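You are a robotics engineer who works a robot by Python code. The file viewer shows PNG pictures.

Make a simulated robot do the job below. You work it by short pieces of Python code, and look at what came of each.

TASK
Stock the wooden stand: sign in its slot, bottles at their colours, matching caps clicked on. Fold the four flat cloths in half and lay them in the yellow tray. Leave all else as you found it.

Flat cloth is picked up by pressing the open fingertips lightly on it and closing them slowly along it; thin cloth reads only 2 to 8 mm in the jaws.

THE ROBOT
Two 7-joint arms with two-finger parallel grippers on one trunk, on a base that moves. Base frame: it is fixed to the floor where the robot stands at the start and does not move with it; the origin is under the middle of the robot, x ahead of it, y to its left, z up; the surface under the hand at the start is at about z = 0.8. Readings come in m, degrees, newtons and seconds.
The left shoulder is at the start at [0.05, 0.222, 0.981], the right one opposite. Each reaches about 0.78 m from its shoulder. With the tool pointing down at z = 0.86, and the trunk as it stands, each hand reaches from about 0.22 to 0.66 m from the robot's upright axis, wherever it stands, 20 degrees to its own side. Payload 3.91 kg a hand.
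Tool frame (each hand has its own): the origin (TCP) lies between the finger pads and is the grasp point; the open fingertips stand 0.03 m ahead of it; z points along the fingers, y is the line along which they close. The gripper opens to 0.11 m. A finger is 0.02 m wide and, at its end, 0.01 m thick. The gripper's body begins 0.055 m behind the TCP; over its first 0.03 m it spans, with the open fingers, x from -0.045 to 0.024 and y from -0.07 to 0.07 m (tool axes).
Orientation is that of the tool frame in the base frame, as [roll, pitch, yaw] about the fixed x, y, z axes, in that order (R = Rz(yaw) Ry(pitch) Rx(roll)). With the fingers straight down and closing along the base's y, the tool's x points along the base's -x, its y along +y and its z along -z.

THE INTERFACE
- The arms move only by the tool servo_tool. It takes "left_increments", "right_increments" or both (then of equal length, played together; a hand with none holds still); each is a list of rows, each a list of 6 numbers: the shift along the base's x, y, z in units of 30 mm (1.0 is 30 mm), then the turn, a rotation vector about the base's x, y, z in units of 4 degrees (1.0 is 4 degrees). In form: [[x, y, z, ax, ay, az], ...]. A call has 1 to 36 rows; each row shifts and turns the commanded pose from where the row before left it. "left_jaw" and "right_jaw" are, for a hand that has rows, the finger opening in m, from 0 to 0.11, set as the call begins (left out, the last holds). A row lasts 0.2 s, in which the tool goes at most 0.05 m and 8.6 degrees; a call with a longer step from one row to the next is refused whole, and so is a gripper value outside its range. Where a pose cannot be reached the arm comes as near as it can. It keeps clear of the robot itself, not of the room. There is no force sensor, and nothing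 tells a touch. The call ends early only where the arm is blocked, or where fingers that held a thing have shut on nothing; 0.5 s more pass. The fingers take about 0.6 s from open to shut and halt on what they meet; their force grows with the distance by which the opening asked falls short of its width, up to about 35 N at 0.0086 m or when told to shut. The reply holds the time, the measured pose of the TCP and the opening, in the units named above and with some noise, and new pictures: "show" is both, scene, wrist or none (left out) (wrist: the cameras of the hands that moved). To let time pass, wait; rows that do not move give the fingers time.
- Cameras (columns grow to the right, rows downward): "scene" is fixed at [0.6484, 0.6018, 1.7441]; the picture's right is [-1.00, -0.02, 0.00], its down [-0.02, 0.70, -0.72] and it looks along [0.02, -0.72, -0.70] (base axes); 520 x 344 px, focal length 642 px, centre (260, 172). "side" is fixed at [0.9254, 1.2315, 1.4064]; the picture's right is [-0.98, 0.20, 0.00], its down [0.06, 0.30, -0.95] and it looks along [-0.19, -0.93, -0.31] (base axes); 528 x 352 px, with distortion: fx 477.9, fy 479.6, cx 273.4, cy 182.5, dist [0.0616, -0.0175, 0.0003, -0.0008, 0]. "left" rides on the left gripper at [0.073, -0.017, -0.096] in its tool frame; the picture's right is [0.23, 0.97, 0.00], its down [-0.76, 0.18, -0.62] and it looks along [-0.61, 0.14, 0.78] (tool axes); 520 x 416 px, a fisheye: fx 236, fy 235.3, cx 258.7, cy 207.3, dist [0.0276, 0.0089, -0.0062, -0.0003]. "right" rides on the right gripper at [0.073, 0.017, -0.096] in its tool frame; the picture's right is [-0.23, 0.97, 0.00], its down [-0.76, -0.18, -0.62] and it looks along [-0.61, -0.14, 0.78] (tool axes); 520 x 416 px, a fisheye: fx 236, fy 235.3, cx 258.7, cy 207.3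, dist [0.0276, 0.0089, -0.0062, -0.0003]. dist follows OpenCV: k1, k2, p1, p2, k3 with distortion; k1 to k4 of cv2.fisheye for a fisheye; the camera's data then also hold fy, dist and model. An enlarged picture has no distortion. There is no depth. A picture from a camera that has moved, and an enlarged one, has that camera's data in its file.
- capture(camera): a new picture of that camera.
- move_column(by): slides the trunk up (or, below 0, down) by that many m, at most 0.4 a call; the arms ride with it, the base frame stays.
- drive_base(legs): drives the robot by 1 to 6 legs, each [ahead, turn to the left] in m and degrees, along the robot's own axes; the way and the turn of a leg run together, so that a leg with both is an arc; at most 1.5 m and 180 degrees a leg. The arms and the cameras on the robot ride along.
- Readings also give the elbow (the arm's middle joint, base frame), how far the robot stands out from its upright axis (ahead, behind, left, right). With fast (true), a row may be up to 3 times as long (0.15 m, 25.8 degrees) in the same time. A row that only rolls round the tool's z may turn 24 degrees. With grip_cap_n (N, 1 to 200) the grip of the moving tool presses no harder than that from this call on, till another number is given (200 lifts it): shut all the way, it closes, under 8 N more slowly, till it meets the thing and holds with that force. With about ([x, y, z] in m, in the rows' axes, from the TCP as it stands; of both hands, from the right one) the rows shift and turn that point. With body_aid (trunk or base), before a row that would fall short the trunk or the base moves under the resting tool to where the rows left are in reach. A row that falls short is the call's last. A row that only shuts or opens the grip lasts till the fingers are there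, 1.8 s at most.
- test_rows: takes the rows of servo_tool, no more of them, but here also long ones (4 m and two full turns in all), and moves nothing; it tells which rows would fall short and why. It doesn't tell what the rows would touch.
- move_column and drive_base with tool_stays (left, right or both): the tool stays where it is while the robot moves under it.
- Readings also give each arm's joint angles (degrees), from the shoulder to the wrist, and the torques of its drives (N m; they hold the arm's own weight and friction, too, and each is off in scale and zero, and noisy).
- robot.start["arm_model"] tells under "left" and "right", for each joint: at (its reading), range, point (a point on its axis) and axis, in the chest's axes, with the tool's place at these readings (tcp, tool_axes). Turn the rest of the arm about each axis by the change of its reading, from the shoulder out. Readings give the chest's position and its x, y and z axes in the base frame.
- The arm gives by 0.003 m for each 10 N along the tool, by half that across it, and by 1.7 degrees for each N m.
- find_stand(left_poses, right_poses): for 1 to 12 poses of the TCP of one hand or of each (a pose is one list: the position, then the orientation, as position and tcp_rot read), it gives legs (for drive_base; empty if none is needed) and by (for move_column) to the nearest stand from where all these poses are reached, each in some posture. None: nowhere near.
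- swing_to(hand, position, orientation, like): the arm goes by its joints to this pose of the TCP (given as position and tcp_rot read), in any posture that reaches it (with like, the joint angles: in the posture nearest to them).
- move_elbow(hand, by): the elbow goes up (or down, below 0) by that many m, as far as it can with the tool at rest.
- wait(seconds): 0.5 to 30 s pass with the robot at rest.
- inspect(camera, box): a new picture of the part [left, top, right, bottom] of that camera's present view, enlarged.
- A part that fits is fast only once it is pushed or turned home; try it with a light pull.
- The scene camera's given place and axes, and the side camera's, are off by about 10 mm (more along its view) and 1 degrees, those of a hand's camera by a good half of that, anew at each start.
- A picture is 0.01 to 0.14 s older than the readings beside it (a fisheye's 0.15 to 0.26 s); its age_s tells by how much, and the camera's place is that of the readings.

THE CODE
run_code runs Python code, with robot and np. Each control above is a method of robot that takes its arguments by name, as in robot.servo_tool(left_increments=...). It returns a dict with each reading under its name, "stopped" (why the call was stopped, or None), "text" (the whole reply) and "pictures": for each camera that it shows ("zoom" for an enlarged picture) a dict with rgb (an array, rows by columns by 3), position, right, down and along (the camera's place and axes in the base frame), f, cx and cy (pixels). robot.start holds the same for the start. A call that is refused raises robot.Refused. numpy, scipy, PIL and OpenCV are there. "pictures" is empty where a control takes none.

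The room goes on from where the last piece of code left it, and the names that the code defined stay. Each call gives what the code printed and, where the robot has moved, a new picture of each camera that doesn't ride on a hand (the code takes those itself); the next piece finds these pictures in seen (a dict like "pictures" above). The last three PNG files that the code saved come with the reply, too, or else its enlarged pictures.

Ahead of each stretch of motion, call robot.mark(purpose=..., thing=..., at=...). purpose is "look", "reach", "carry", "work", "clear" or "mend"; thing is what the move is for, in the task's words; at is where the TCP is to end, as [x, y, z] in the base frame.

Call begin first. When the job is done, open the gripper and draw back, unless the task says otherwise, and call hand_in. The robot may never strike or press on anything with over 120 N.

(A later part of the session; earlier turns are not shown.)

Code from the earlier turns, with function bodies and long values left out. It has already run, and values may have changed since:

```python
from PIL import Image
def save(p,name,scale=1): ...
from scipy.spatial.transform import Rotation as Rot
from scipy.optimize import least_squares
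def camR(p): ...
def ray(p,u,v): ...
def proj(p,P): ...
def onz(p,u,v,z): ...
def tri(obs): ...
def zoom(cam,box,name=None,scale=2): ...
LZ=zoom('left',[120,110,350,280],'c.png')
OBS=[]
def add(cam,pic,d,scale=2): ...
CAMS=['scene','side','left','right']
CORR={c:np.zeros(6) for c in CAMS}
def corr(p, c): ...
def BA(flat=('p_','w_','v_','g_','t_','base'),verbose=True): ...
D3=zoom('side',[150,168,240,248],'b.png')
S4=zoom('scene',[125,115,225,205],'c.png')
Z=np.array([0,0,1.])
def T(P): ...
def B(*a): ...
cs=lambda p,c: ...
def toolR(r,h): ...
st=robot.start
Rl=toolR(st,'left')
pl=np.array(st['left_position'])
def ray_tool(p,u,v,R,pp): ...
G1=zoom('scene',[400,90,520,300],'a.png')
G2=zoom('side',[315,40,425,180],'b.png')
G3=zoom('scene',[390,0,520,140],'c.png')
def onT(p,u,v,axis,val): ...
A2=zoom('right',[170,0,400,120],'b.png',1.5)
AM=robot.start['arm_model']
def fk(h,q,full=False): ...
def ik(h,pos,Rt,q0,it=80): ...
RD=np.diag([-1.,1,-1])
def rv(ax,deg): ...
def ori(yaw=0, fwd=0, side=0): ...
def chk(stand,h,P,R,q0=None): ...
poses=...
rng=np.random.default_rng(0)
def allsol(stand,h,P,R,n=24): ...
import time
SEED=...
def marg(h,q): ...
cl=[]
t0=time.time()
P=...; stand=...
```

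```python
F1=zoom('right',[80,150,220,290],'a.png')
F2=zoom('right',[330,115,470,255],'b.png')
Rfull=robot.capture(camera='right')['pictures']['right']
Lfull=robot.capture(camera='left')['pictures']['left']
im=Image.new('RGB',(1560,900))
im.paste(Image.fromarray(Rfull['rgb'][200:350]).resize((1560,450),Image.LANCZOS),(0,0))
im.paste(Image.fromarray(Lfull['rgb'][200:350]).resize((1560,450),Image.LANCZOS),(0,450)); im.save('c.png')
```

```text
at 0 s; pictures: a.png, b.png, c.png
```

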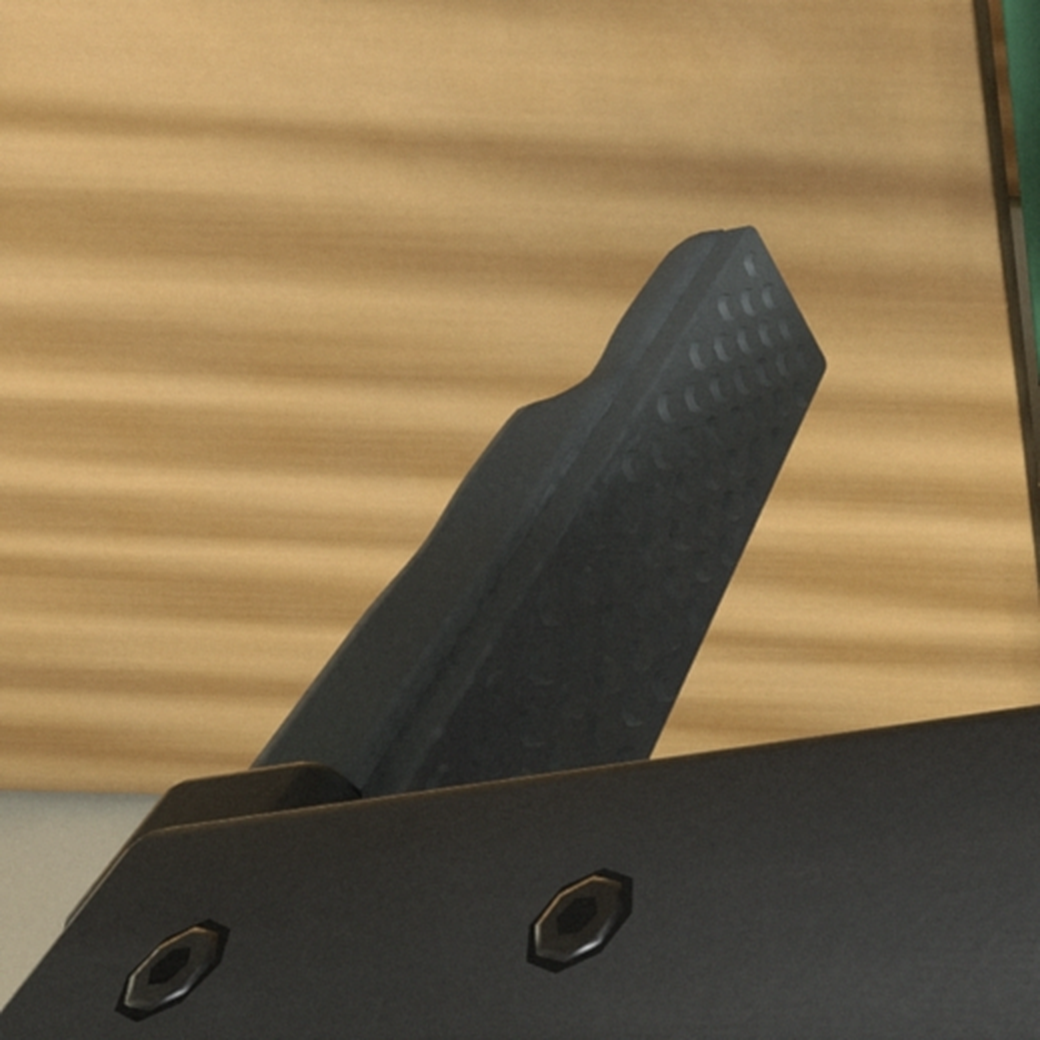

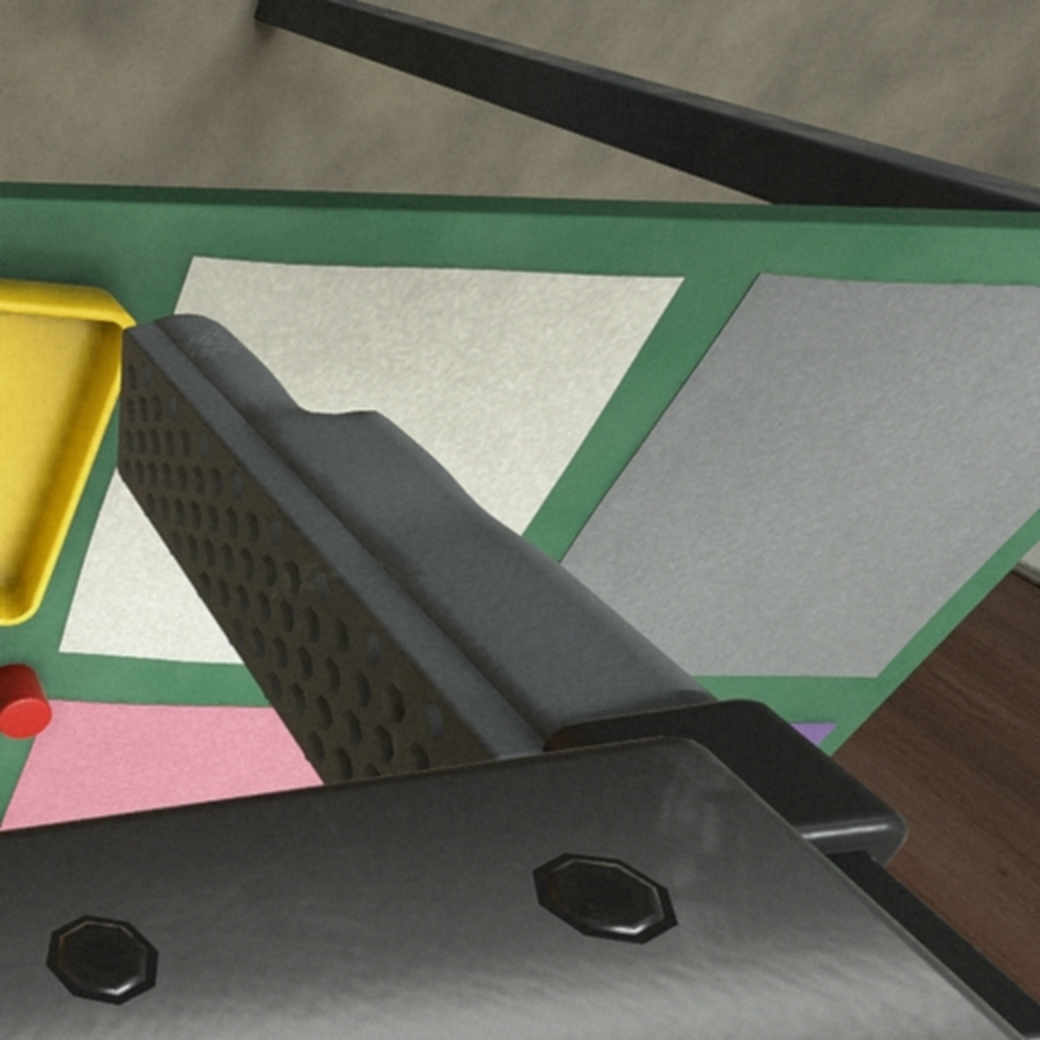

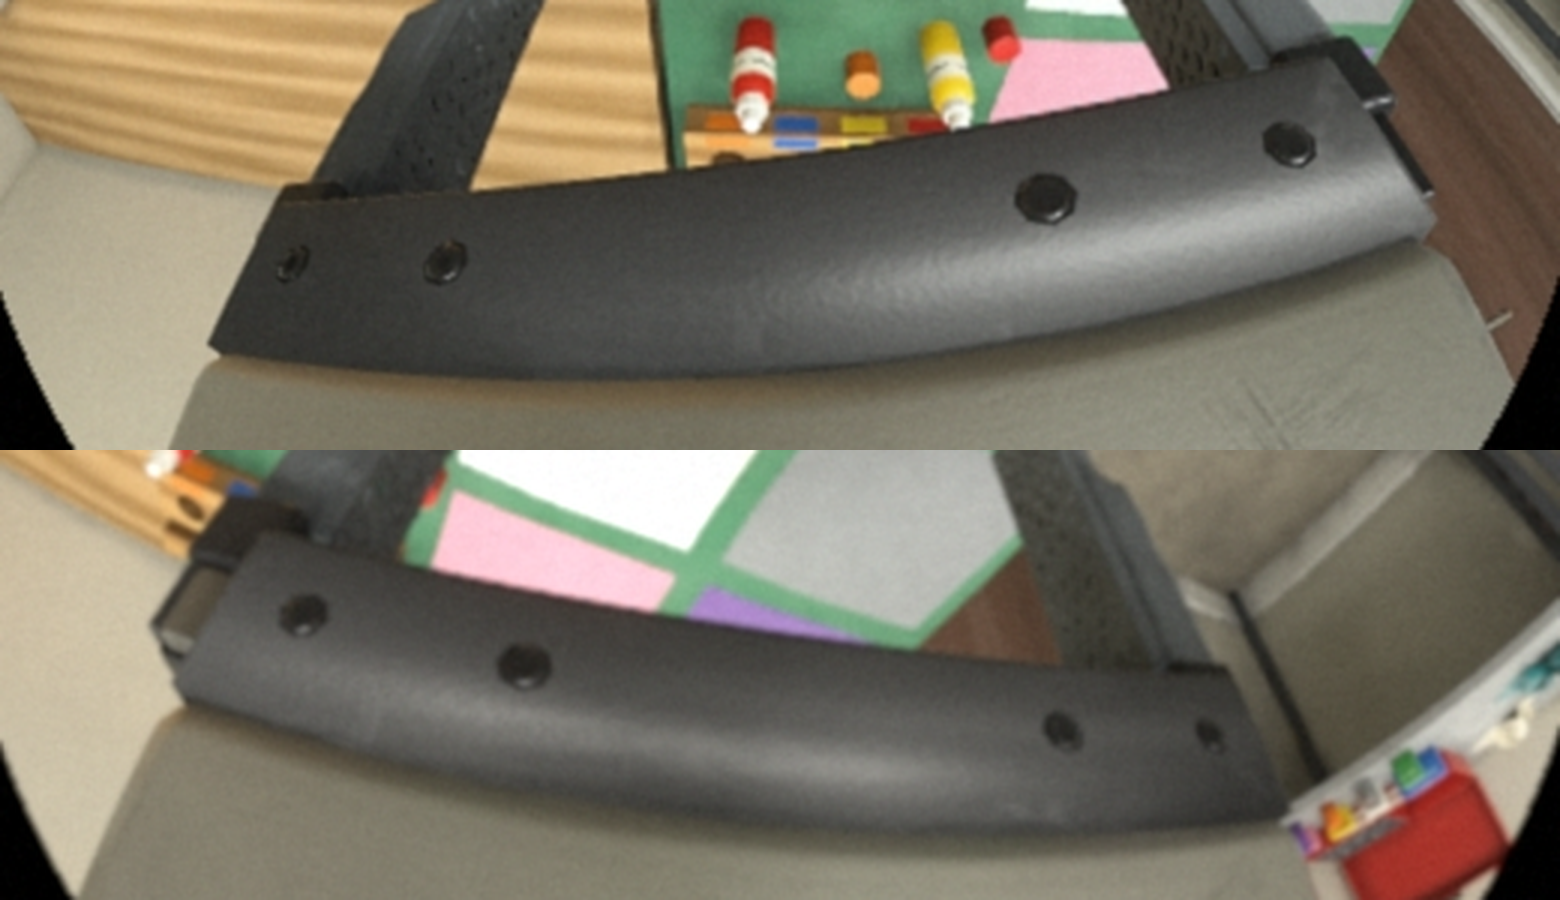

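```python
add('right',F2,dict(w_nr=(193,257),w_nl=(684,278),g_nr=(761,273),w_fr=(60,652),g_fl=(878,677),v_nl=(836,724)))
TOBS=[] # (cam,pic,u,v,toolR,toolp,fn(g)->tool point,sigma)
Rr=toolR(st,'right'); pr=np.array(st['right_position'])
G0=np.array([0.009,0.055,0.03, 0.025,0.024,0.042,-0.064, 0.051,0.024,-0.074]); GS=np.array([.001,.0005,.0007,.002,.004,.004,.005,.003,.001,.004])
tip=lambda sx,sy:(lambda g:np.array([sx*g[0],sy*g[1],g[2]]))
scr=lambda i,sy:(lambda g:np.array([g[3],sy*g[4+i],g[6]]))
rail=lambda sy:(lambda g:np.array([g[8],sy*g[7],g[9]]))
for pic,x,y,fn in [(F1,750,226,tip(1,-1)),(F1,827,365,tip(-1,-1)),(F1,172,970,scr(1,-1)),(F1,580,920,scr(0,-1)),(F2,124,331,tip(1,1)),(F2,117,472,tip(-1,1)),(F2,102,958,scr(0,1)),(F2,604,897,scr(1,1))]:
    TOBS.append(('right',pic,x/2,y/2,Rr,pr,fn,1.5))
for x,y,fn in [(208,343,rail(-1)),(1437,222,rail(1))]: TOBS.append(('right',Rfull,x/3,200+y/3,Rr,pr,fn,1.0))
for x,y,fn in [(268,320,tip(1,-1)),(270,434,tip(-1,-1)),(976,478,tip(1,1)),(935,566,tip(-1,1))]: TOBS.append(('left',LZ,x/2,y/2,Rl,pl,fn,1.5))
for x,y,fn in [(302,615,scr(1,-1)),(524,665,scr(0,-1)),(1062,731,scr(0,1)),(1210,735,scr(1,1)),(180,697,rail(-1)),(1290,815,rail(1))]: TOBS.append(('left',Lfull,x/3,200+(y-450)/3,Rl,pl,fn,0.8))
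fo=lambda g:np.array([0,0.064,0.03]); fi=lambda g:np.array([0,-0.055,0.03])
for c,pic,x,y,R_,p_,fn in [('scene',G1,833,655,Rl,pl,fo),('side',G2,585,648,Rl,pl,fo),('side',G2,497,589,Rl,pl,fi),('side',G2,419,471,Rr,pr,fo),('side',G2,357,434,Rr,pr,fi),('scene',G3,621,660,Rr,pr,fo),('scene',G3,565,443,Rr,pr,fi)]:
    TOBS.append((c,pic,x/2,y/2,R_,p_,fn,2.0))
GG=G0.copy()
def BA(flat=('p_','w_','v_','g_','t_','base'),show=(),verbose=True):
    global GG
    names=sorted({o[0] for o in OBS}); cnt={n:len({(o[1],tuple(np.round(o[2]['position'],2))) for o in OBS if o[0]==n}) for n in names}
    isflat=lambda n:n.startswith(flat)
    names=[n for n in names if cnt[n]>1 or isflat(n)]
    X0=[]
    for n in names:
        ob=[(corr(o[2],CORR[o[1]]),o[3],o[4]) for o in OBS if o[0]==n]
        X0.append(tri(ob)[0] if cnt[n]>1 else onz(*ob[0],0.8))
    idx={n:i for i,n in enumerate(names)}; obs=[o for o in OBS if o[0] in idx]
    sig={'scene':(np.radians(.7),.008),'side':(np.radians(.7),.008),'left':(np.radians(.4),.004),'right':(np.radians(.4),.004)}
    pics={}
    for o in obs: pics.setdefault(id(o[2]),(o[1],o[2],[]))[2].append((idx[o[0]],o[3],o[4],o[0]))
    def projN(p,X):
        if p.get('model'): return np.array([proj(p,x) for x in X])
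        q=(X-p['position'])@np.array([p['right'],p['down'],p['along']]).T
        return np.c_[p['cx']+p['f']*q[:,0]/q[:,2],p['cy']+p['f']*q[:,1]/q[:,2]]
    fl=[idx[n] for n in names if isflat(n)]; off=np.array([0.002 if n[:2] in('p_','w_','v_','g_') else 0 for n in names if isflat(n)])
    def f(x):
        C={c:x[6*i:6*i+6] for i,c in enumerate(CAMS)}; zt=x[24]; g=x[25:35]; X=x[35:].reshape(-1,3); r=[]; cache={}
        for k,(c,p,l) in pics.items():
            cache[k]=corr(p,C[c]); r.append(((projN(cache[k],X[[a[0] for a in l]])-[a[1:3] for a in l])/0.7).ravel())
        for c,p,u,v,R_,p_,fn,s in TOBS:
            if id(p) not in cache: cache[id(p)]=corr(p,C[c])
            r.append((projN(cache[id(p)],(p_+R_@fn(g))[None])[0]-[u,v])/s)
        for c in CAMS: r+=[C[c][:3]/sig[c][0],C[c][3:]/sig[c][1]]
        r.append((X[fl,2]-zt-off)/0.001); r.append((g-G0)/GS)
        return np.concatenate(r)
    x0=np.r_[np.concatenate([CORR[c] for c in CAMS]),0.8,GG,np.ravel(X0)]
    s=least_squares(f,x0,x_scale=0.01,loss='soft_l1',f_scale=2,max_nfev=25)
    for i,c in enumerate(CAMS): CORR[c]=s.x[6*i:6*i+6]
    GG=s.x[25:35]; PT={n:s.x[35:].reshape(-1,3)[i] for n,i in idx.items()}
    ra=f(s.x); r=ra[:2*len(obs)].reshape(-1,2)*0.7; rt=ra[2*len(obs):2*len(obs)+2*len(TOBS)].reshape(-1,2)
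    sd=np.sqrt(np.diag(np.linalg.inv(s.jac.T@s.jac)))
    if verbose:
        print('zt',s.x[24],sd[24],'rms px',np.sqrt((r**2).mean()),'g',GG)
        for c in CAMS: print(c,np.degrees(CORR[c][:3]),CORR[c][3:]*1000)
        for (c,nm),e in zip([(c,a[3]) for c,p,l in pics.values() for a in l],r):
            if np.linalg.norm(e)>1.5: print('  big',nm,c,e)
        print('tool res',np.round(np.linalg.norm(rt,axis=1),1))
        for n in show: print(n,T(PT[n]),np.round(sd[35+3*idx[n]:38+3*idx[n]]*1000,1))
    return PT,s.x[24]
PT,ZT=BA(show=['capY','nozO','nozB','sg1','sg3','s1','s3','hR','hO','t_nr','t_nl'])
print(np.degrees(np.arctan2(*(PT['t_nl']-PT['t_nr'])[[1,0]])-np.pi/2))
```

```text
zt 0.7968510028545566 0.001369428936536503 rms px 0.3064683274057654 g [ 0.0095  0.0556  0.0297  0.023   0.0251  0.0457 -0.0638  0.0528  0.0238 -0.0748]
scene [-0.5652  0.3247  0.5958] [-1.4771  0.68   -1.5067]
side [0.6679 0.0244 0.0554] [-4.7439 -4.0054  6.2743]
left [ 0.2476 -0.2214  0.3132] [ 2.1612 -0.3897 -1.1903]
right [0.0435 0.381  0.6842] [-0.6467  2.9589  6.3805]
  big p_fr side [ 1.6526 -0.3776]
  big capY side [-2.5448 -0.5468]
tool res [1.4 0.3 0.2 0.4 0.3 0.4 0.4 0.8 1.8 2.4 0.1 0.2 1.9 1.5 1.1 1.2 0.5 0.1 2.  0.3 0.5 0.2 0.7 0.3 0.6 0.7 0.5]
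capY [ 0.9226 -0.139   0.8217] [1.8 1.9 1.9]
nozO [ 0.9272 -0.0758  0.891 ] [1.8 1.5 1.6]
nozB [ 0.926  -0.2009  0.8898] [1.7 2.  1.7]
sg1 [0.9319 0.1616 0.9356] [2.  1.5 1.6]
sg3 [0.9273 0.0412 0.9348] [1.9 1.6 1.6]
s1 [ 0.8714 -0.0518  0.8362] [1.7 1.5 1.7]
s3 [ 0.8643 -0.1754  0.8362] [1.6 1.9 1.8]
hR [ 0.813  -0.0364  0.83  ] [1.5 1.4 1.7]
hO [ 0.8136 -0.1925  0.8297] [1.5 1.9 1.8]
t_nr [ 0.4789 -0.2413  0.7972] [0.9 0.8 1.5]
t_nl [0.4762 0.4198 0.7969] [1.8 2.6 1.7]
-14.258551084594764
at 0 s; pictures: none, as the robot has not moved
```

```python
TH=np.radians(-14.3)
U=np.array([np.cos(TH),np.sin(TH),0]); V=np.array([-np.sin(TH),np.cos(TH),0]); RT=np.array([U,V,Z]).T
DR=0.29
s0=T([0.0,0,0]); s1=T([DR,0,0]); stand1=(s1[0],s1[1],14.3,0.1); print(stand1)
for n,h,P,R,s in [('capY','right',(0.915,-0.139,0.835),ori(0,15),'RB'),('park','right',(0.665,-0.107,0.835),ori(0,15),'RB'),('botB','right',(0.92,-0.201,0.885),ori(0,10),'RB'),('botBup','right',(0.92,-0.201,1.04),ori(0,10),'RB'),('capB','right',(0.915,0,0.835),ori(0,15),'RB'),
 ('botY','right',(0.695,-0.04,0.885),ori(0,10),'RB'),('botR','right',(0.695,-0.174,0.885),ori(0,10),'RB'),('capR','right',(0.69,0,0.835),ori(0,10),'RB'),
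 ('sign0','right',(0.913,0.10,0.935),ori(90,6,0),'RB'),('sign15','right',(0.913,0.09,0.935),ori(90,6,15),'RB'),('slot0','right',(0.865,-0.115,0.99),ori(90,0,0),'RB'),('slot15','right',(0.865,-0.125,0.99),ori(90,0,15),'RB'),
 ('pre','right',(0.84,-0.139,1.03),ori(0,15),'RB'),('parkL','left',(0.52,0.45,1.03),ori(-90),'LB')]:
    q,e,pts=chk(stand1,h,P,R,SEED[s]); print('  %-6s e=%.3f'%(n,e),np.round(q),'elbow',np.round(pts[3],2),np.round(marg(h,q)))
    if n=='pre': qR=q
    if n=='parkL': qL=q
for h,q in (('right',qR),('left',qL)):
    q0=np.array(AM[h]['at']); print(h)
    for t in np.linspace(0,1,9):
        p,R,pts,ax=fk(h,q0+(q-q0)*t,True); print('  ',np.round(p+[0,0,1.08],2),'elb',np.round(pts[3]+[0,0,1.08],2),'z',np.round(R[:,2],2))
```

```text
(np.float64(0.28101456210799214), np.float64(0.07162971368959543), 14.3, 0.1)
  capY   e=0.000 [ 82.  53. -89.  76.  77. -72.  40.] elbow [ 0.63 -0.3   1.05] [43.  6.]
  park   e=0.000 [ 78.  76. -94. 139.  62. -80.  81.] elbow [ 0.54 -0.38  1.06] [5. 4.]
  botB   e=0.000 [ 89.  56. -91.  68.  85. -80.  27.] elbow [ 0.62 -0.31  1.08] [35.  6.]
  botBup e=0.000 [112.  50. -99.  60.  94. -95.  23.] elbow [ 0.62 -0.29  1.15] [20.  6.]
  capB   e=0.000 [ 84.  33. -91.  70.  75. -75.  53.] elbow [ 0.67 -0.21  1.05] [40.  6.]
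  botY   e=0.000 [ 96.  58. -99. 128.  80. -84.  85.] elbow [ 0.61 -0.32  1.1 ] [16.  4.]
  botR   e=0.000 [ 88.  87. -90. 131.  80. -83.  59.] elbow [ 0.49 -0.41  1.08] [13.  4.]
  capR   e=0.000 [ 87.  49. -99. 124.  72. -82.  92.] elbow [ 0.64 -0.28  1.07] [20.  4.]
  sign0  e=0.000 [ 96.  11. -95.  42.  93. -88. -44.] elbow [ 0.68 -0.09  1.11] [27.  6.]
  sign15 e=0.000 [ 93.  22. -87.  54.  96. -80. -45.] elbow [ 0.68 -0.15  1.09] [35.  6.]
  slot0  e=0.000 [ 110.   48. -103.   74.  102.  -96.  -50.] elbow [ 0.63 -0.28  1.15] [19.  6.]
  slot15 e=0.000 [103.  55. -92.  74. 107. -92. -55.] elbow [ 0.62 -0.31  1.12] [23.  6.]
  pre    e=0.000 [115.  61. -98.  94.  92. -93.  47.] elbow [ 0.59 -0.34  1.15] [22.  6.]
  parkL  e=0.000 [ 127.   75. -101.  122.  111. -105.  -55.] elbow [0.28 0.59 1.14] [10.  6.]
right
   [ 0.39 -0.27  1.2 ] elb [ 0.15 -0.4   1.3 ] z [-0. -0. -1.]
   [ 0.41 -0.29  1.24] elb [ 0.09 -0.44  1.28] z [ 0.36  0.48 -0.8 ]
   [ 0.43 -0.35  1.31] elb [ 0.04 -0.48  1.24] z [ 0.69  0.67 -0.27]
   [ 0.44 -0.46  1.35] elb [ 0.02 -0.5   1.18] z [0.86 0.44 0.25]
   [ 0.47 -0.56  1.31] elb [ 0.03 -0.52  1.13] z [0.91 0.02 0.41]
   [ 0.52 -0.59  1.22] elb [ 0.07 -0.52  1.09] z [ 0.96 -0.24  0.15]
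   [ 0.57 -0.52  1.12] elb [ 0.12 -0.51  1.08] z [ 0.93 -0.19 -0.3 ]
   [ 0.56 -0.41  1.05] elb [ 0.17 -0.5   1.1 ] z [ 0.69 -0.03 -0.72]
   [ 0.49 -0.34  1.03] elb [ 0.2  -0.47  1.15] z [ 0.25 -0.06 -0.97]
left
   [0.4  0.02 1.17] elb [0.24 0.25 1.3 ] z [-0.  0. -1.]
   [ 0.39 -0.04  1.19] elb [0.25 0.29 1.29] z [-0.09 -0.56 -0.82]
   [ 0.41 -0.07  1.26] elb [0.24 0.33 1.28] z [-0.03 -0.92 -0.39]
   [ 0.46 -0.03  1.33] elb [0.24 0.37 1.26] z [ 0.25 -0.97  0.03]
   [0.52 0.04 1.34] elb [0.22 0.41 1.24] z [ 0.62 -0.76  0.19]
   [0.56 0.14 1.28] elb [0.21 0.44 1.21] z [ 0.89 -0.45 -0.02]
   [0.54 0.22 1.18] elb [0.19 0.47 1.19] z [ 0.87 -0.21 -0.44]
   [0.45 0.27 1.08] elb [0.16 0.49 1.16] z [ 0.53 -0.07 -0.84]
   [0.33 0.31 1.03] elb [0.13 0.5  1.14] z [ 0. -0. -1.]
at 0 s; pictures: none, as the robot has not moved
```

```python
S={'r':robot.start}
def upd(r):
    S['r']=r
    if r.get('stopped'): print('STOPPED:',r['stopped'])
    return r
def pose(h,r=None):
    r=r or S['r']; return T(r[h+'_position']), RT.T@toolR(r,h)
def eul(Rt): return [float(a) for a in Rot.from_matrix(RT@Rt).as_euler('xyz',degrees=True)]
def fl(a): return [float(x) for x in a]
def mark(purpose,thing,P): robot.mark(purpose=purpose,thing=thing,at=fl(B(P)))
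def rep(h=None):
    r=S['r']
    for k in ([h] if h else ['left','right']):
        p,R=pose(k); print(k,p,'z',np.round(R[:,2],3),'y',np.round(R[:,1],3),'gap',r[k+'_finger_gap'],r[k+'_joint angles'])
    print('t',r['t'],'base',r['robot x, y, heading'],'chest',r['chest position'])
back=T([DR,0,0])
preR=np.array([0.85,-0.139,1.0]); parkL=np.array([0.55,0.44,0.96])
qR=chk(stand1,'right',preR,ori(0,15),SEED['RB'])[0]; qL=chk(stand1,'left',parkL,ori(-90),SEED['LB'])[0]; print(qR,qL)
mark('reach','yellow cap',preR)
upd(robot.move_column(by=0.1))
upd(robot.swing_to(hand='right',position=fl(B(preR-back)),orientation=eul(ori(0,15)),like=fl(qR)))
rep()
```

```text
[108.2462  60.8463 -95.2245  93.8995  88.5867 -89.8809  46.8364] [ 112.6269   71.864  -100.9659  122.4687  101.5476  -95.1888  -53.8416]
left [0.3863 0.1165 1.1691] z [ 0. -0. -1.] y [-0.247  0.969 -0.   ] gap 0.11 [140.2, 9.5, -108.7, 73.2, -40.8, 97.9, -121.3]
right [ 0.5687 -0.2104  0.9999] z [ 0.262  0.002 -0.965] y [-0.     1.     0.002] gap 0.11 [104.7, 61.1, -90.5, 94.2, 86.9, -91.4, 46.9]
t 7.9 base [0.0019, -0.0011, 0.2] chest [0.0, 0.0, 1.081]
at 8 s; pictures: scene, side
```

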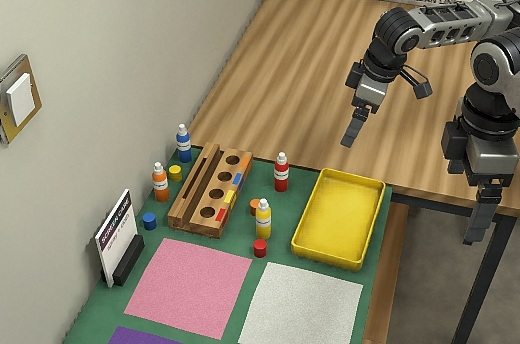

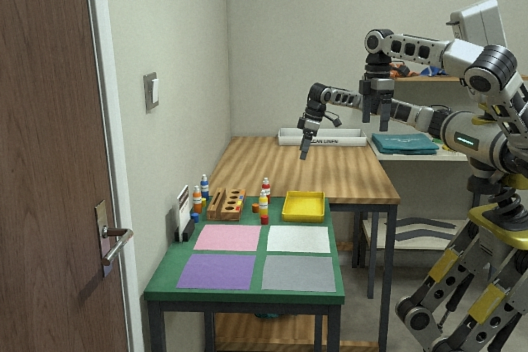

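```python
R1=robot.capture(camera='right')['pictures']['right']
def box_for(p,pts,pad=10):
    uv=np.array([proj(p,B(P)) for P in pts]); lo=uv.min(0)-pad; hi=uv.max(0)+pad
    H,W=p['rgb'].shape[:2]
    return [max(0,lo[0]),max(0,lo[1]),min(W,hi[0]),min(H,hi[1])]
RZ1=zoom('right',box_for(cs(R1,'right'),[(0.69,0.02,0.8),(0.69,-0.24,0.8),(0.93,-0.24,0.89),(0.93,0.17,0.94)],4),'a.png')
save(R1,'b.png',2)
mark('clear','left hand out of the way, toward the cloths',parkL)
upd(robot.swing_to(hand='left',position=fl(B(parkL-back)),orientation=eul(ori(-90)),like=fl(qL)))
rep(); print(S['r']['stands out'])
```

```text
left [0.269  0.3682 0.9601] z [-0.002  0.    -1.   ] y [ 1.    -0.003 -0.002] gap 0.11 [108.8, 72.0, -96.8, 122.5, 100.9, -96.3, -53.9]
right [ 0.5687 -0.2104  0.9996] z [ 0.262  0.002 -0.965] y [-0.002  1.     0.002] gap 0.11 [104.6, 61.1, -90.5, 94.3, 86.9, -91.3, 46.8]
t 12.8 base [0.0019, -0.0011, 0.2] chest [0.0001, -0.0001, 1.0815]
[0.53, 0.29, 0.56, 0.54]
at 13 s; pictures: scene, side, a.png, b.png
```

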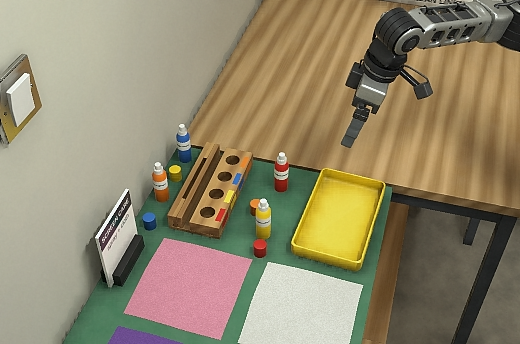

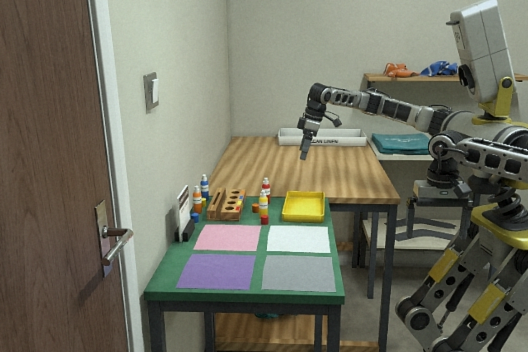

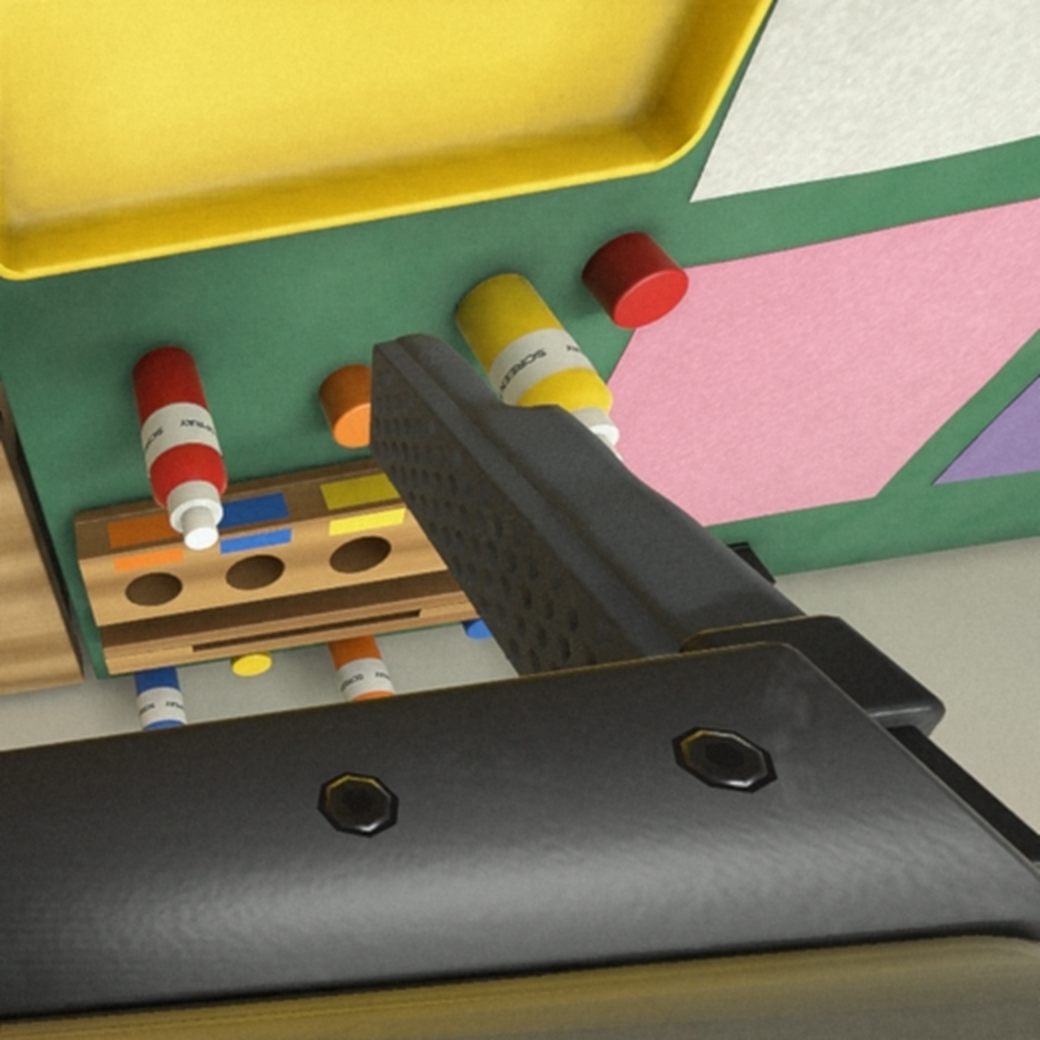

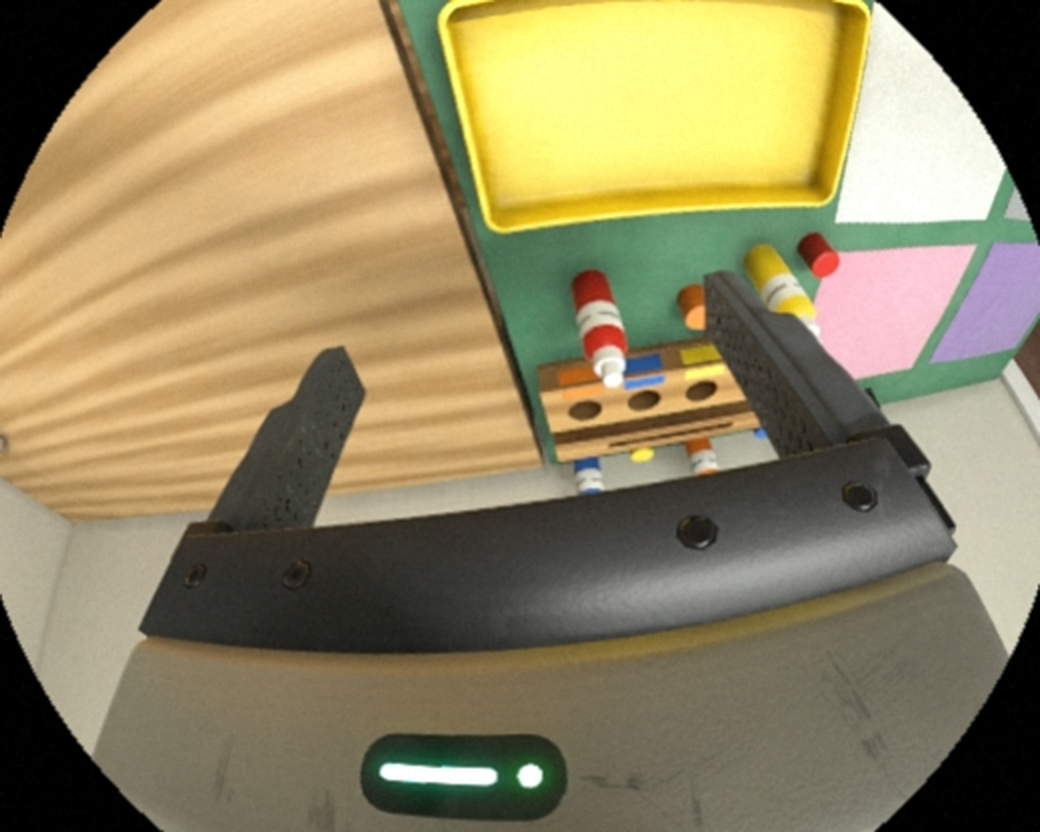

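```python
add('right',RZ1,dict(nozR=(201,536),capR=(651,297),w_fr=(691,202),hO=(154,589),hB=(255,572),hY=(360,554),capY=(252,664),p_fr=(877,496),v_nr=(934,484)))
OBS[:]=[o for o in OBS if not (o[2] is RZ1 and o[0] in('p_fr','v_nr'))]
add('right',RZ1,dict(p_fl=(877,496),v_fr=(934,484)))
mark('reach','yellow cap',preR)
upd(robot.drive_base(legs=[[DR,0]])); rep(); print(S['r']['chest axes'])
R2=robot.capture(camera='right')['pictures']['right']
RZ2=zoom('right',box_for(cs(R2,'right'),[(0.775,0.0,0.83),(0.775,-0.23,0.83),(0.93,-0.22,0.89),(0.93,0.02,0.82)],6),'a.png')
save(R2,'b.png',2)
```

```text
left [0.5449 0.4388 0.9601] z [-0.002  0.    -1.   ] y [ 1.    -0.005 -0.002] gap 0.11 [108.8, 72.0, -96.8, 122.4, 100.9, -96.3, -53.9]
right [ 0.8449 -0.1399  0.9997] z [ 0.259  0.002 -0.966] y [-0.002  1.     0.002] gap 0.11 [104.6, 61.0, -90.5, 94.0, 87.0, -91.4, 46.7]
t 15.0 base [0.2821, -0.0005, 0.4] chest [0.2848, 0.0, 1.0815]
[[1.0, 0.0, -0.0002], [0.0, 1.0, 0.0], [0.0002, 0.0, 1.0]]
at 15 s; pictures: scene, side, a.png, b.png
```

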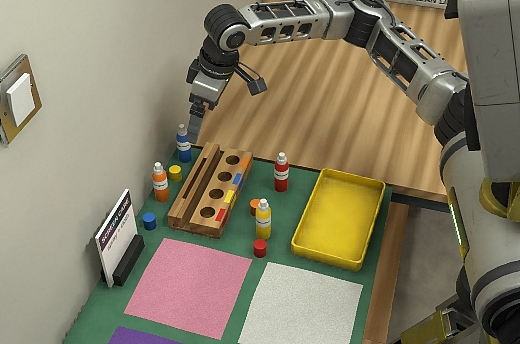

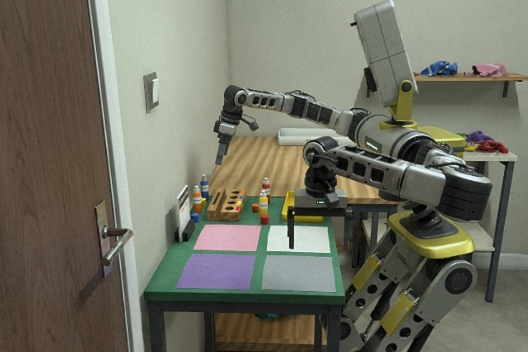

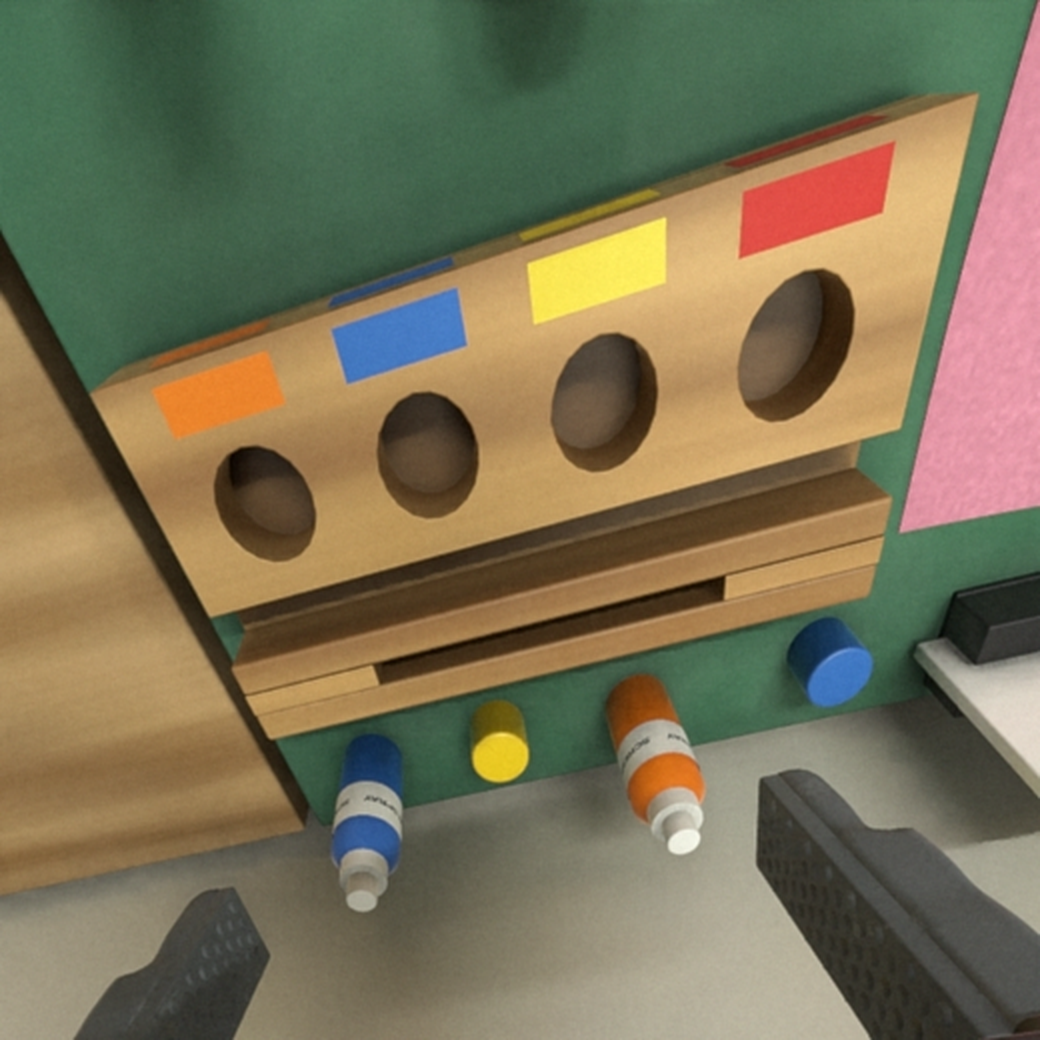

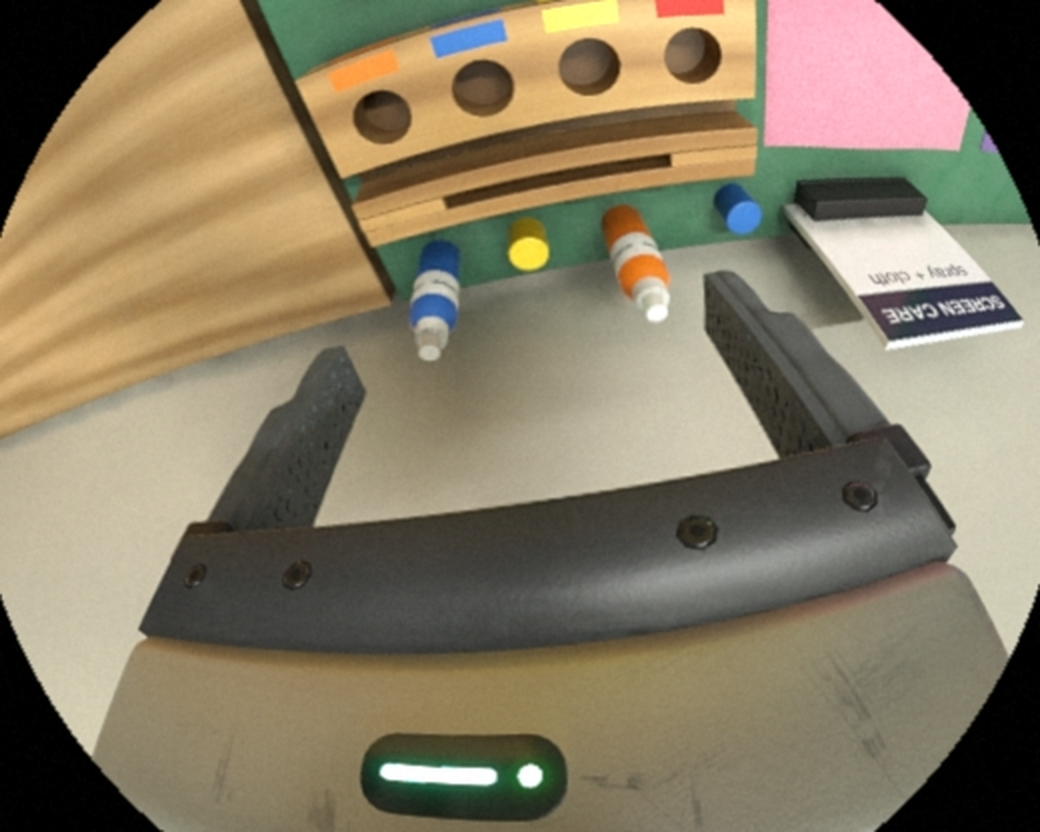

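```python
RZ3=zoom('right',[205,55,355,130],'a.png')
RZ4=zoom('right',[375,70,520,190],'b.png')
```

```text
at 15 s; pictures: a.png, b.png
```

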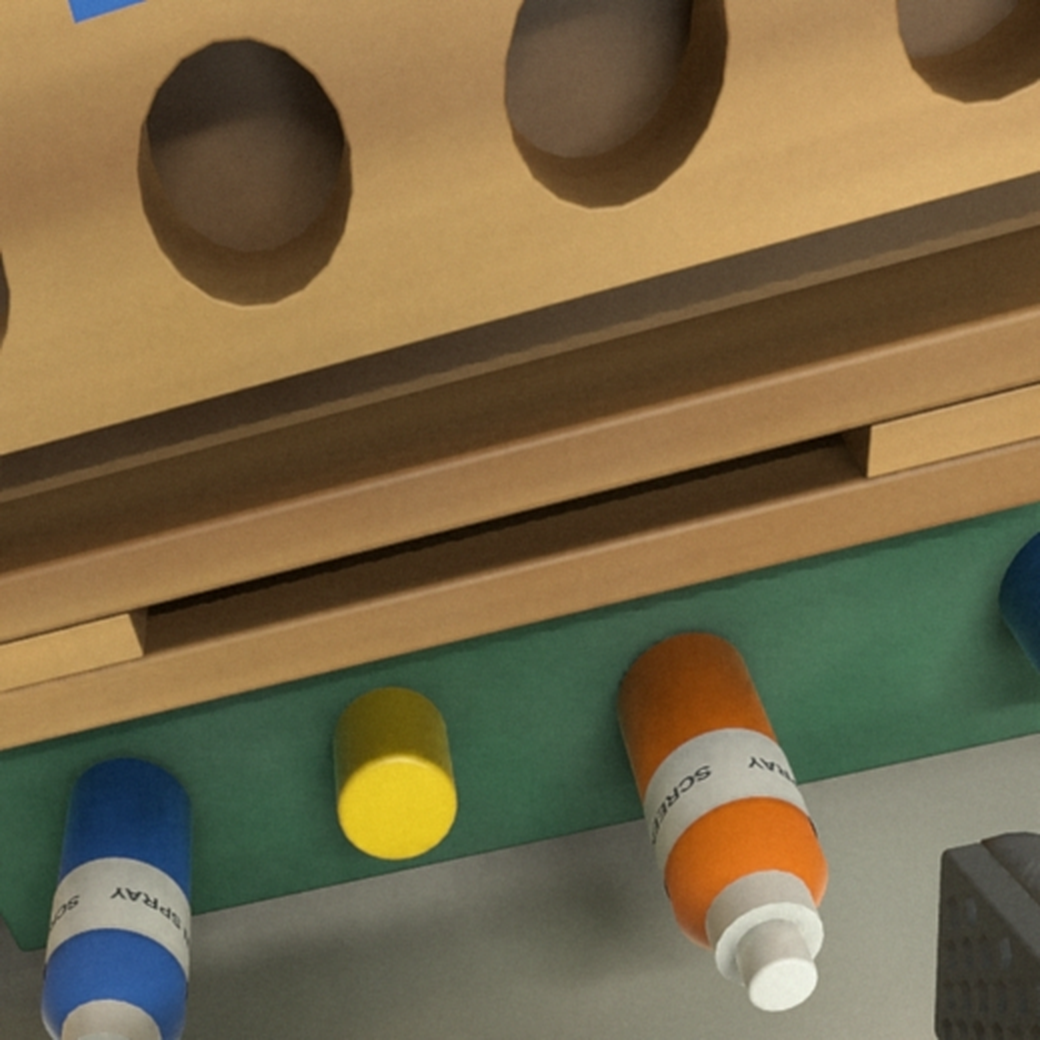

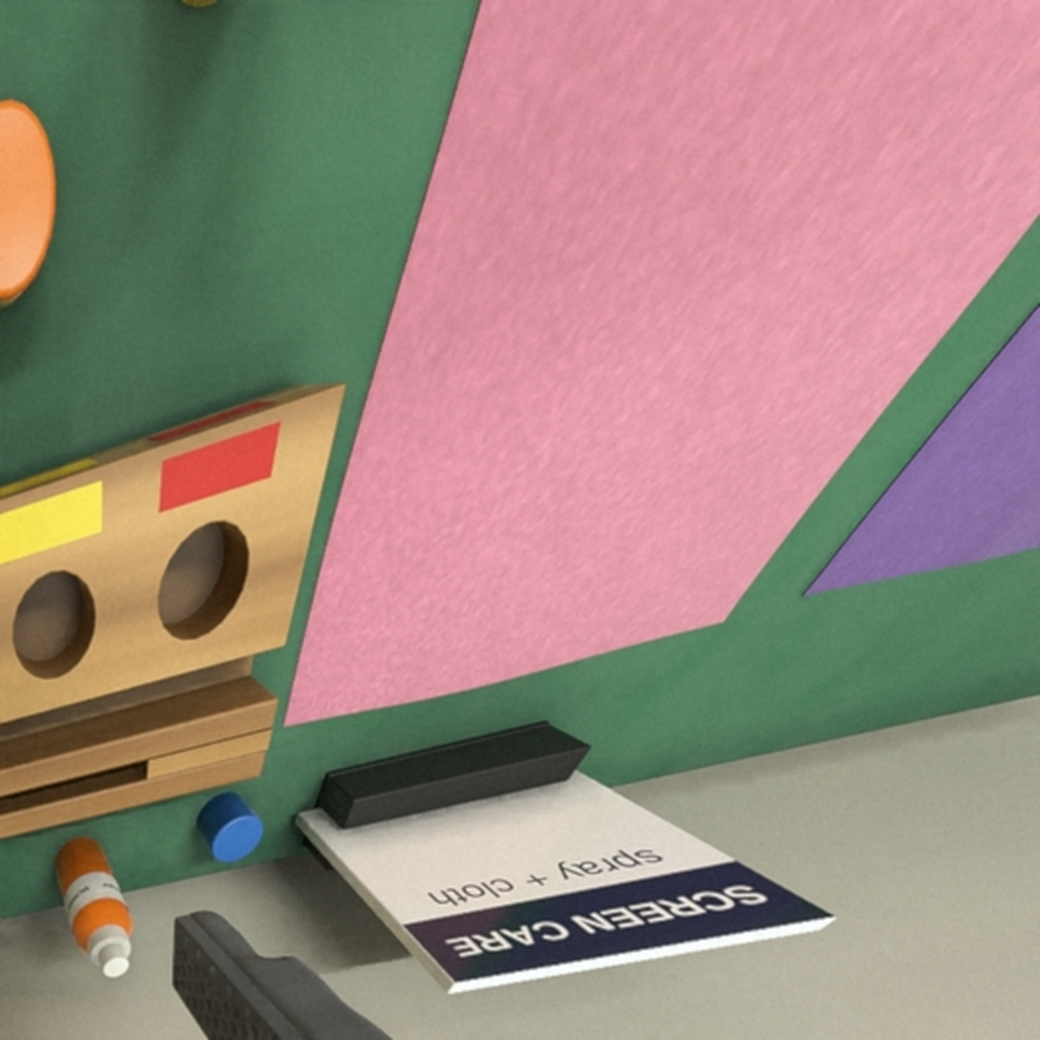

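```python
add('right',RZ2,dict(hO=(265,504),hB=(428,455),hY=(604,402),hR=(796,346),b1=(901,430),b2=(978,93),b3=(92,391),b4=(211,616),r2=(890,499),r1=(870,597),r3=(233,667),r4=(270,739),capY=(500,758),capB=(838,676),nozO=(683,840),nozB=(362,900),p_fr=(900,533),t_fr=(319,825)))
add('right',RZ3,dict(s2=(870,426),s1=(868,478),s3=(129,613),s4=(144,657),capY=(397,808),nozO=(783,983),hB=(246,172)))
add('right',RZ4,dict(sg3=(455,982),sg4=(451,993),sg2=(836,918),sg1=(824,927),p_fr=(284,726),p_fl=(724,621),v_fr=(803,596),hd4=(343,827),hd3=(353,798),hd2=(591,746),b2=(345,384),b1=(285,647)))
OBS[:]=[o for o in OBS if not (o[0]=='capY' and o[1]=='side')]
PT,ZT=BA(show=['capY','capB','capO','capR','nozO','nozB','nozR','nozY','sg1','sg2','sg3','sg4','sg5','sg6','s1','s2','s3','s4','hR','hY','hB','hO','hd1','hd4','hd5','b1','b4','r1','r4','t_nr','t_nl','t_fr','sw5'])
p=cs(RZ3,'right')
h=T(PT['hB'])
print('hole dia',np.linalg.norm(onz(p,139/2,165/2,h[2])-onz(p,353/2,178/2,h[2])), np.linalg.norm(onz(p,238/2,38/2,h[2])-onz(p,254/2,305/2,h[2])))
for z in (0.80,0.805,0.81,0.815): print(z,T(onz(p,252/2,252/2,z)),T(onz(p,254/2,305/2,h[2])))
print('cap dia',np.linalg.norm(onz(p,337/2,808/2,0.821)-onz(p,457/2,803/2,0.821)))
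q=cs(S4,'scene'); 
def width(p,a,b,P):
    o,d1=ray(p,a[0]/2,a[1]/2); o,d2=ray(p,b[0]/2,b[1]/2); return np.arccos(d1@d2)*np.linalg.norm(P-o)
print('bottle dia',width(q,(351,525),(463,512),PT['nozO']-[0,0,0.045]),'collar',width(q,(355,412),(429,405),PT['nozO']-[0,0,0.012]),'noz',width(q,(364,378),(411,374),PT['nozO']),'cap',width(q,(474,418),(566,410),PT['capY']))
q=cs(D3,'side'); no=T(PT['nozO'])
for nm,y in dict(noztop=162,collartop=190,collarbot=214,shoulder=240,labeltop=256,labelbot=310,bottom=394).items(): print(nm,onT(q,545/2,y/2,1,no[1]))
```

```text
zt 0.7975590067580649 0.0008690723779194115 rms px 0.47899618650506187 g [ 0.0095  0.0556  0.0296  0.0236  0.0251  0.0457 -0.064   0.0529  0.0243 -0.075 ]
scene [-0.8344  0.4616  0.4648] [ 0.1541  5.7082 -5.5799]
side [ 0.5345  0.119  -0.1274] [-3.2605 -1.2648  2.3887]
left [ 0.5168 -0.3287  0.3968] [ 2.067  -0.9918 -1.5934]
right [0.3374 0.2133 0.7136] [-1.0204  2.3655  5.9444]
  big p_fr side [ 1.5059 -0.2713]
  big t_fr scene [ 0.1236 -2.2355]
  big hY right [-0.0585  1.588 ]
  big t_fr right [ 4.1456 -1.2643]
tool res [1.  0.4 0.4 0.5 0.5 0.5 0.8 0.5 1.8 2.5 0.4 0.5 1.5 2.1 1.2 1.4 0.4 0.2 2.  0.5 1.5 0.2 0.7 0.3 0.6 1.1 0.3]
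capY [ 0.9248 -0.1422  0.8234] [0.7 0.5 1. ]
capB [ 0.9224 -0.0013  0.8233] [0.6 0.5 0.9]
capO [ 0.7332 -0.0949  0.8234] [0.7 0.7 0.9]
capR [0.6957 0.0036 0.8229] [0.6 0.5 0.8]
nozO [ 0.9287 -0.0786  0.8927] [0.6 0.3 0.8]
nozB [ 0.9268 -0.2028  0.8926] [0.7 0.8 1. ]
nozR [ 0.7031 -0.1752  0.8922] [0.6 0.6 0.8]
nozY [ 0.7028 -0.0413  0.893 ] [0.6 1.3 1.1]
sg1 [0.9336 0.1603 0.9373] [0.7 0.6 0.8]
sg2 [0.9284 0.1593 0.9369] [0.7 0.6 0.8]
sg3 [0.9287 0.0396 0.9369] [0.7 0.5 0.8]
sg4 [0.9341 0.0405 0.9375] [0.7 0.5 0.8]
sg5 [0.9342 0.1602 0.803 ] [0.7 1.  1.2]
sg6 [0.9287 0.1596 0.8026] [0.7 1.  1.2]
s1 [ 0.8733 -0.0542  0.838 ] [0.6 0.4 0.9]
s2 [ 0.8657 -0.0544  0.8378] [0.6 0.4 0.9]
s3 [ 0.8659 -0.1786  0.8378] [0.6 0.5 1. ]
s4 [ 0.8736 -0.1787  0.8379] [0.6 0.5 1. ]
hR [ 0.8141 -0.038   0.8319] [0.6 0.4 0.9]
hY [ 0.8142 -0.0906  0.8316] [0.6 0.4 0.9]
hB [ 0.8139 -0.1426  0.8317] [0.5 0.4 0.9]
hO [ 0.8145 -0.1953  0.8312] [0.6 0.6 0.9]
hd1 [0.9268 0.1495 0.8278] [0.7 1.  1.1]
hd4 [0.9267 0.0498 0.8277] [0.7 0.6 0.9]
hd5 [0.9502 0.1492 0.8275] [0.7 1.  1.2]
b1 [ 0.8393 -0.0044  0.8323] [0.6 0.4 0.9]
b4 [ 0.8396 -0.2283  0.8316] [0.6 0.9 1.2]
r1 [ 0.8837 -0.0042  0.8378] [0.7 0.5 0.9]
r4 [ 0.8841 -0.2282  0.8378] [0.7 0.9 1.2]
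t_nr [ 0.4793 -0.2421  0.7982] [0.6 0.6 1.1]
t_nl [0.4788 0.422  0.7976] [1.4 2.3 1.3]
t_fr [ 0.9602 -0.241   0.7946] [0.9 2.9 2.4]
sw5 [0.9632 0.2304 1.2428] [1.1 1.5 0.9]
hole dia 0.030076615005825057 0.030101053359878383
0.8 [ 0.8317 -0.1467  0.8   ] [ 0.8293 -0.1458  0.8317]
0.805 [ 0.8303 -0.1464  0.805 ] [ 0.8293 -0.1458  0.8317]
0.81 [ 0.8289 -0.146   0.81  ] [ 0.8293 -0.1458  0.8317]
0.815 [ 0.8275 -0.1456  0.815 ] [ 0.8293 -0.1458  0.8317]
cap dia 0.025365886147208784
bottle dia 0.029200935530477663 collar 0.018909120977172525 noz 0.011920844707436918 cap 0.02512591534012544
noztop [ 0.9263 -0.0786  0.8926]
collartop [ 0.9269 -0.0786  0.8815]
collarbot [ 0.9274 -0.0786  0.8719]
shoulder [ 0.928  -0.0786  0.8614]
labeltop [ 0.9283 -0.0786  0.855 ]
labelbot [ 0.9295 -0.0786  0.8331]
bottom [ 0.9313 -0.0786  0.7987]
at 15 s; pictures: none, as the robot has not moved
```

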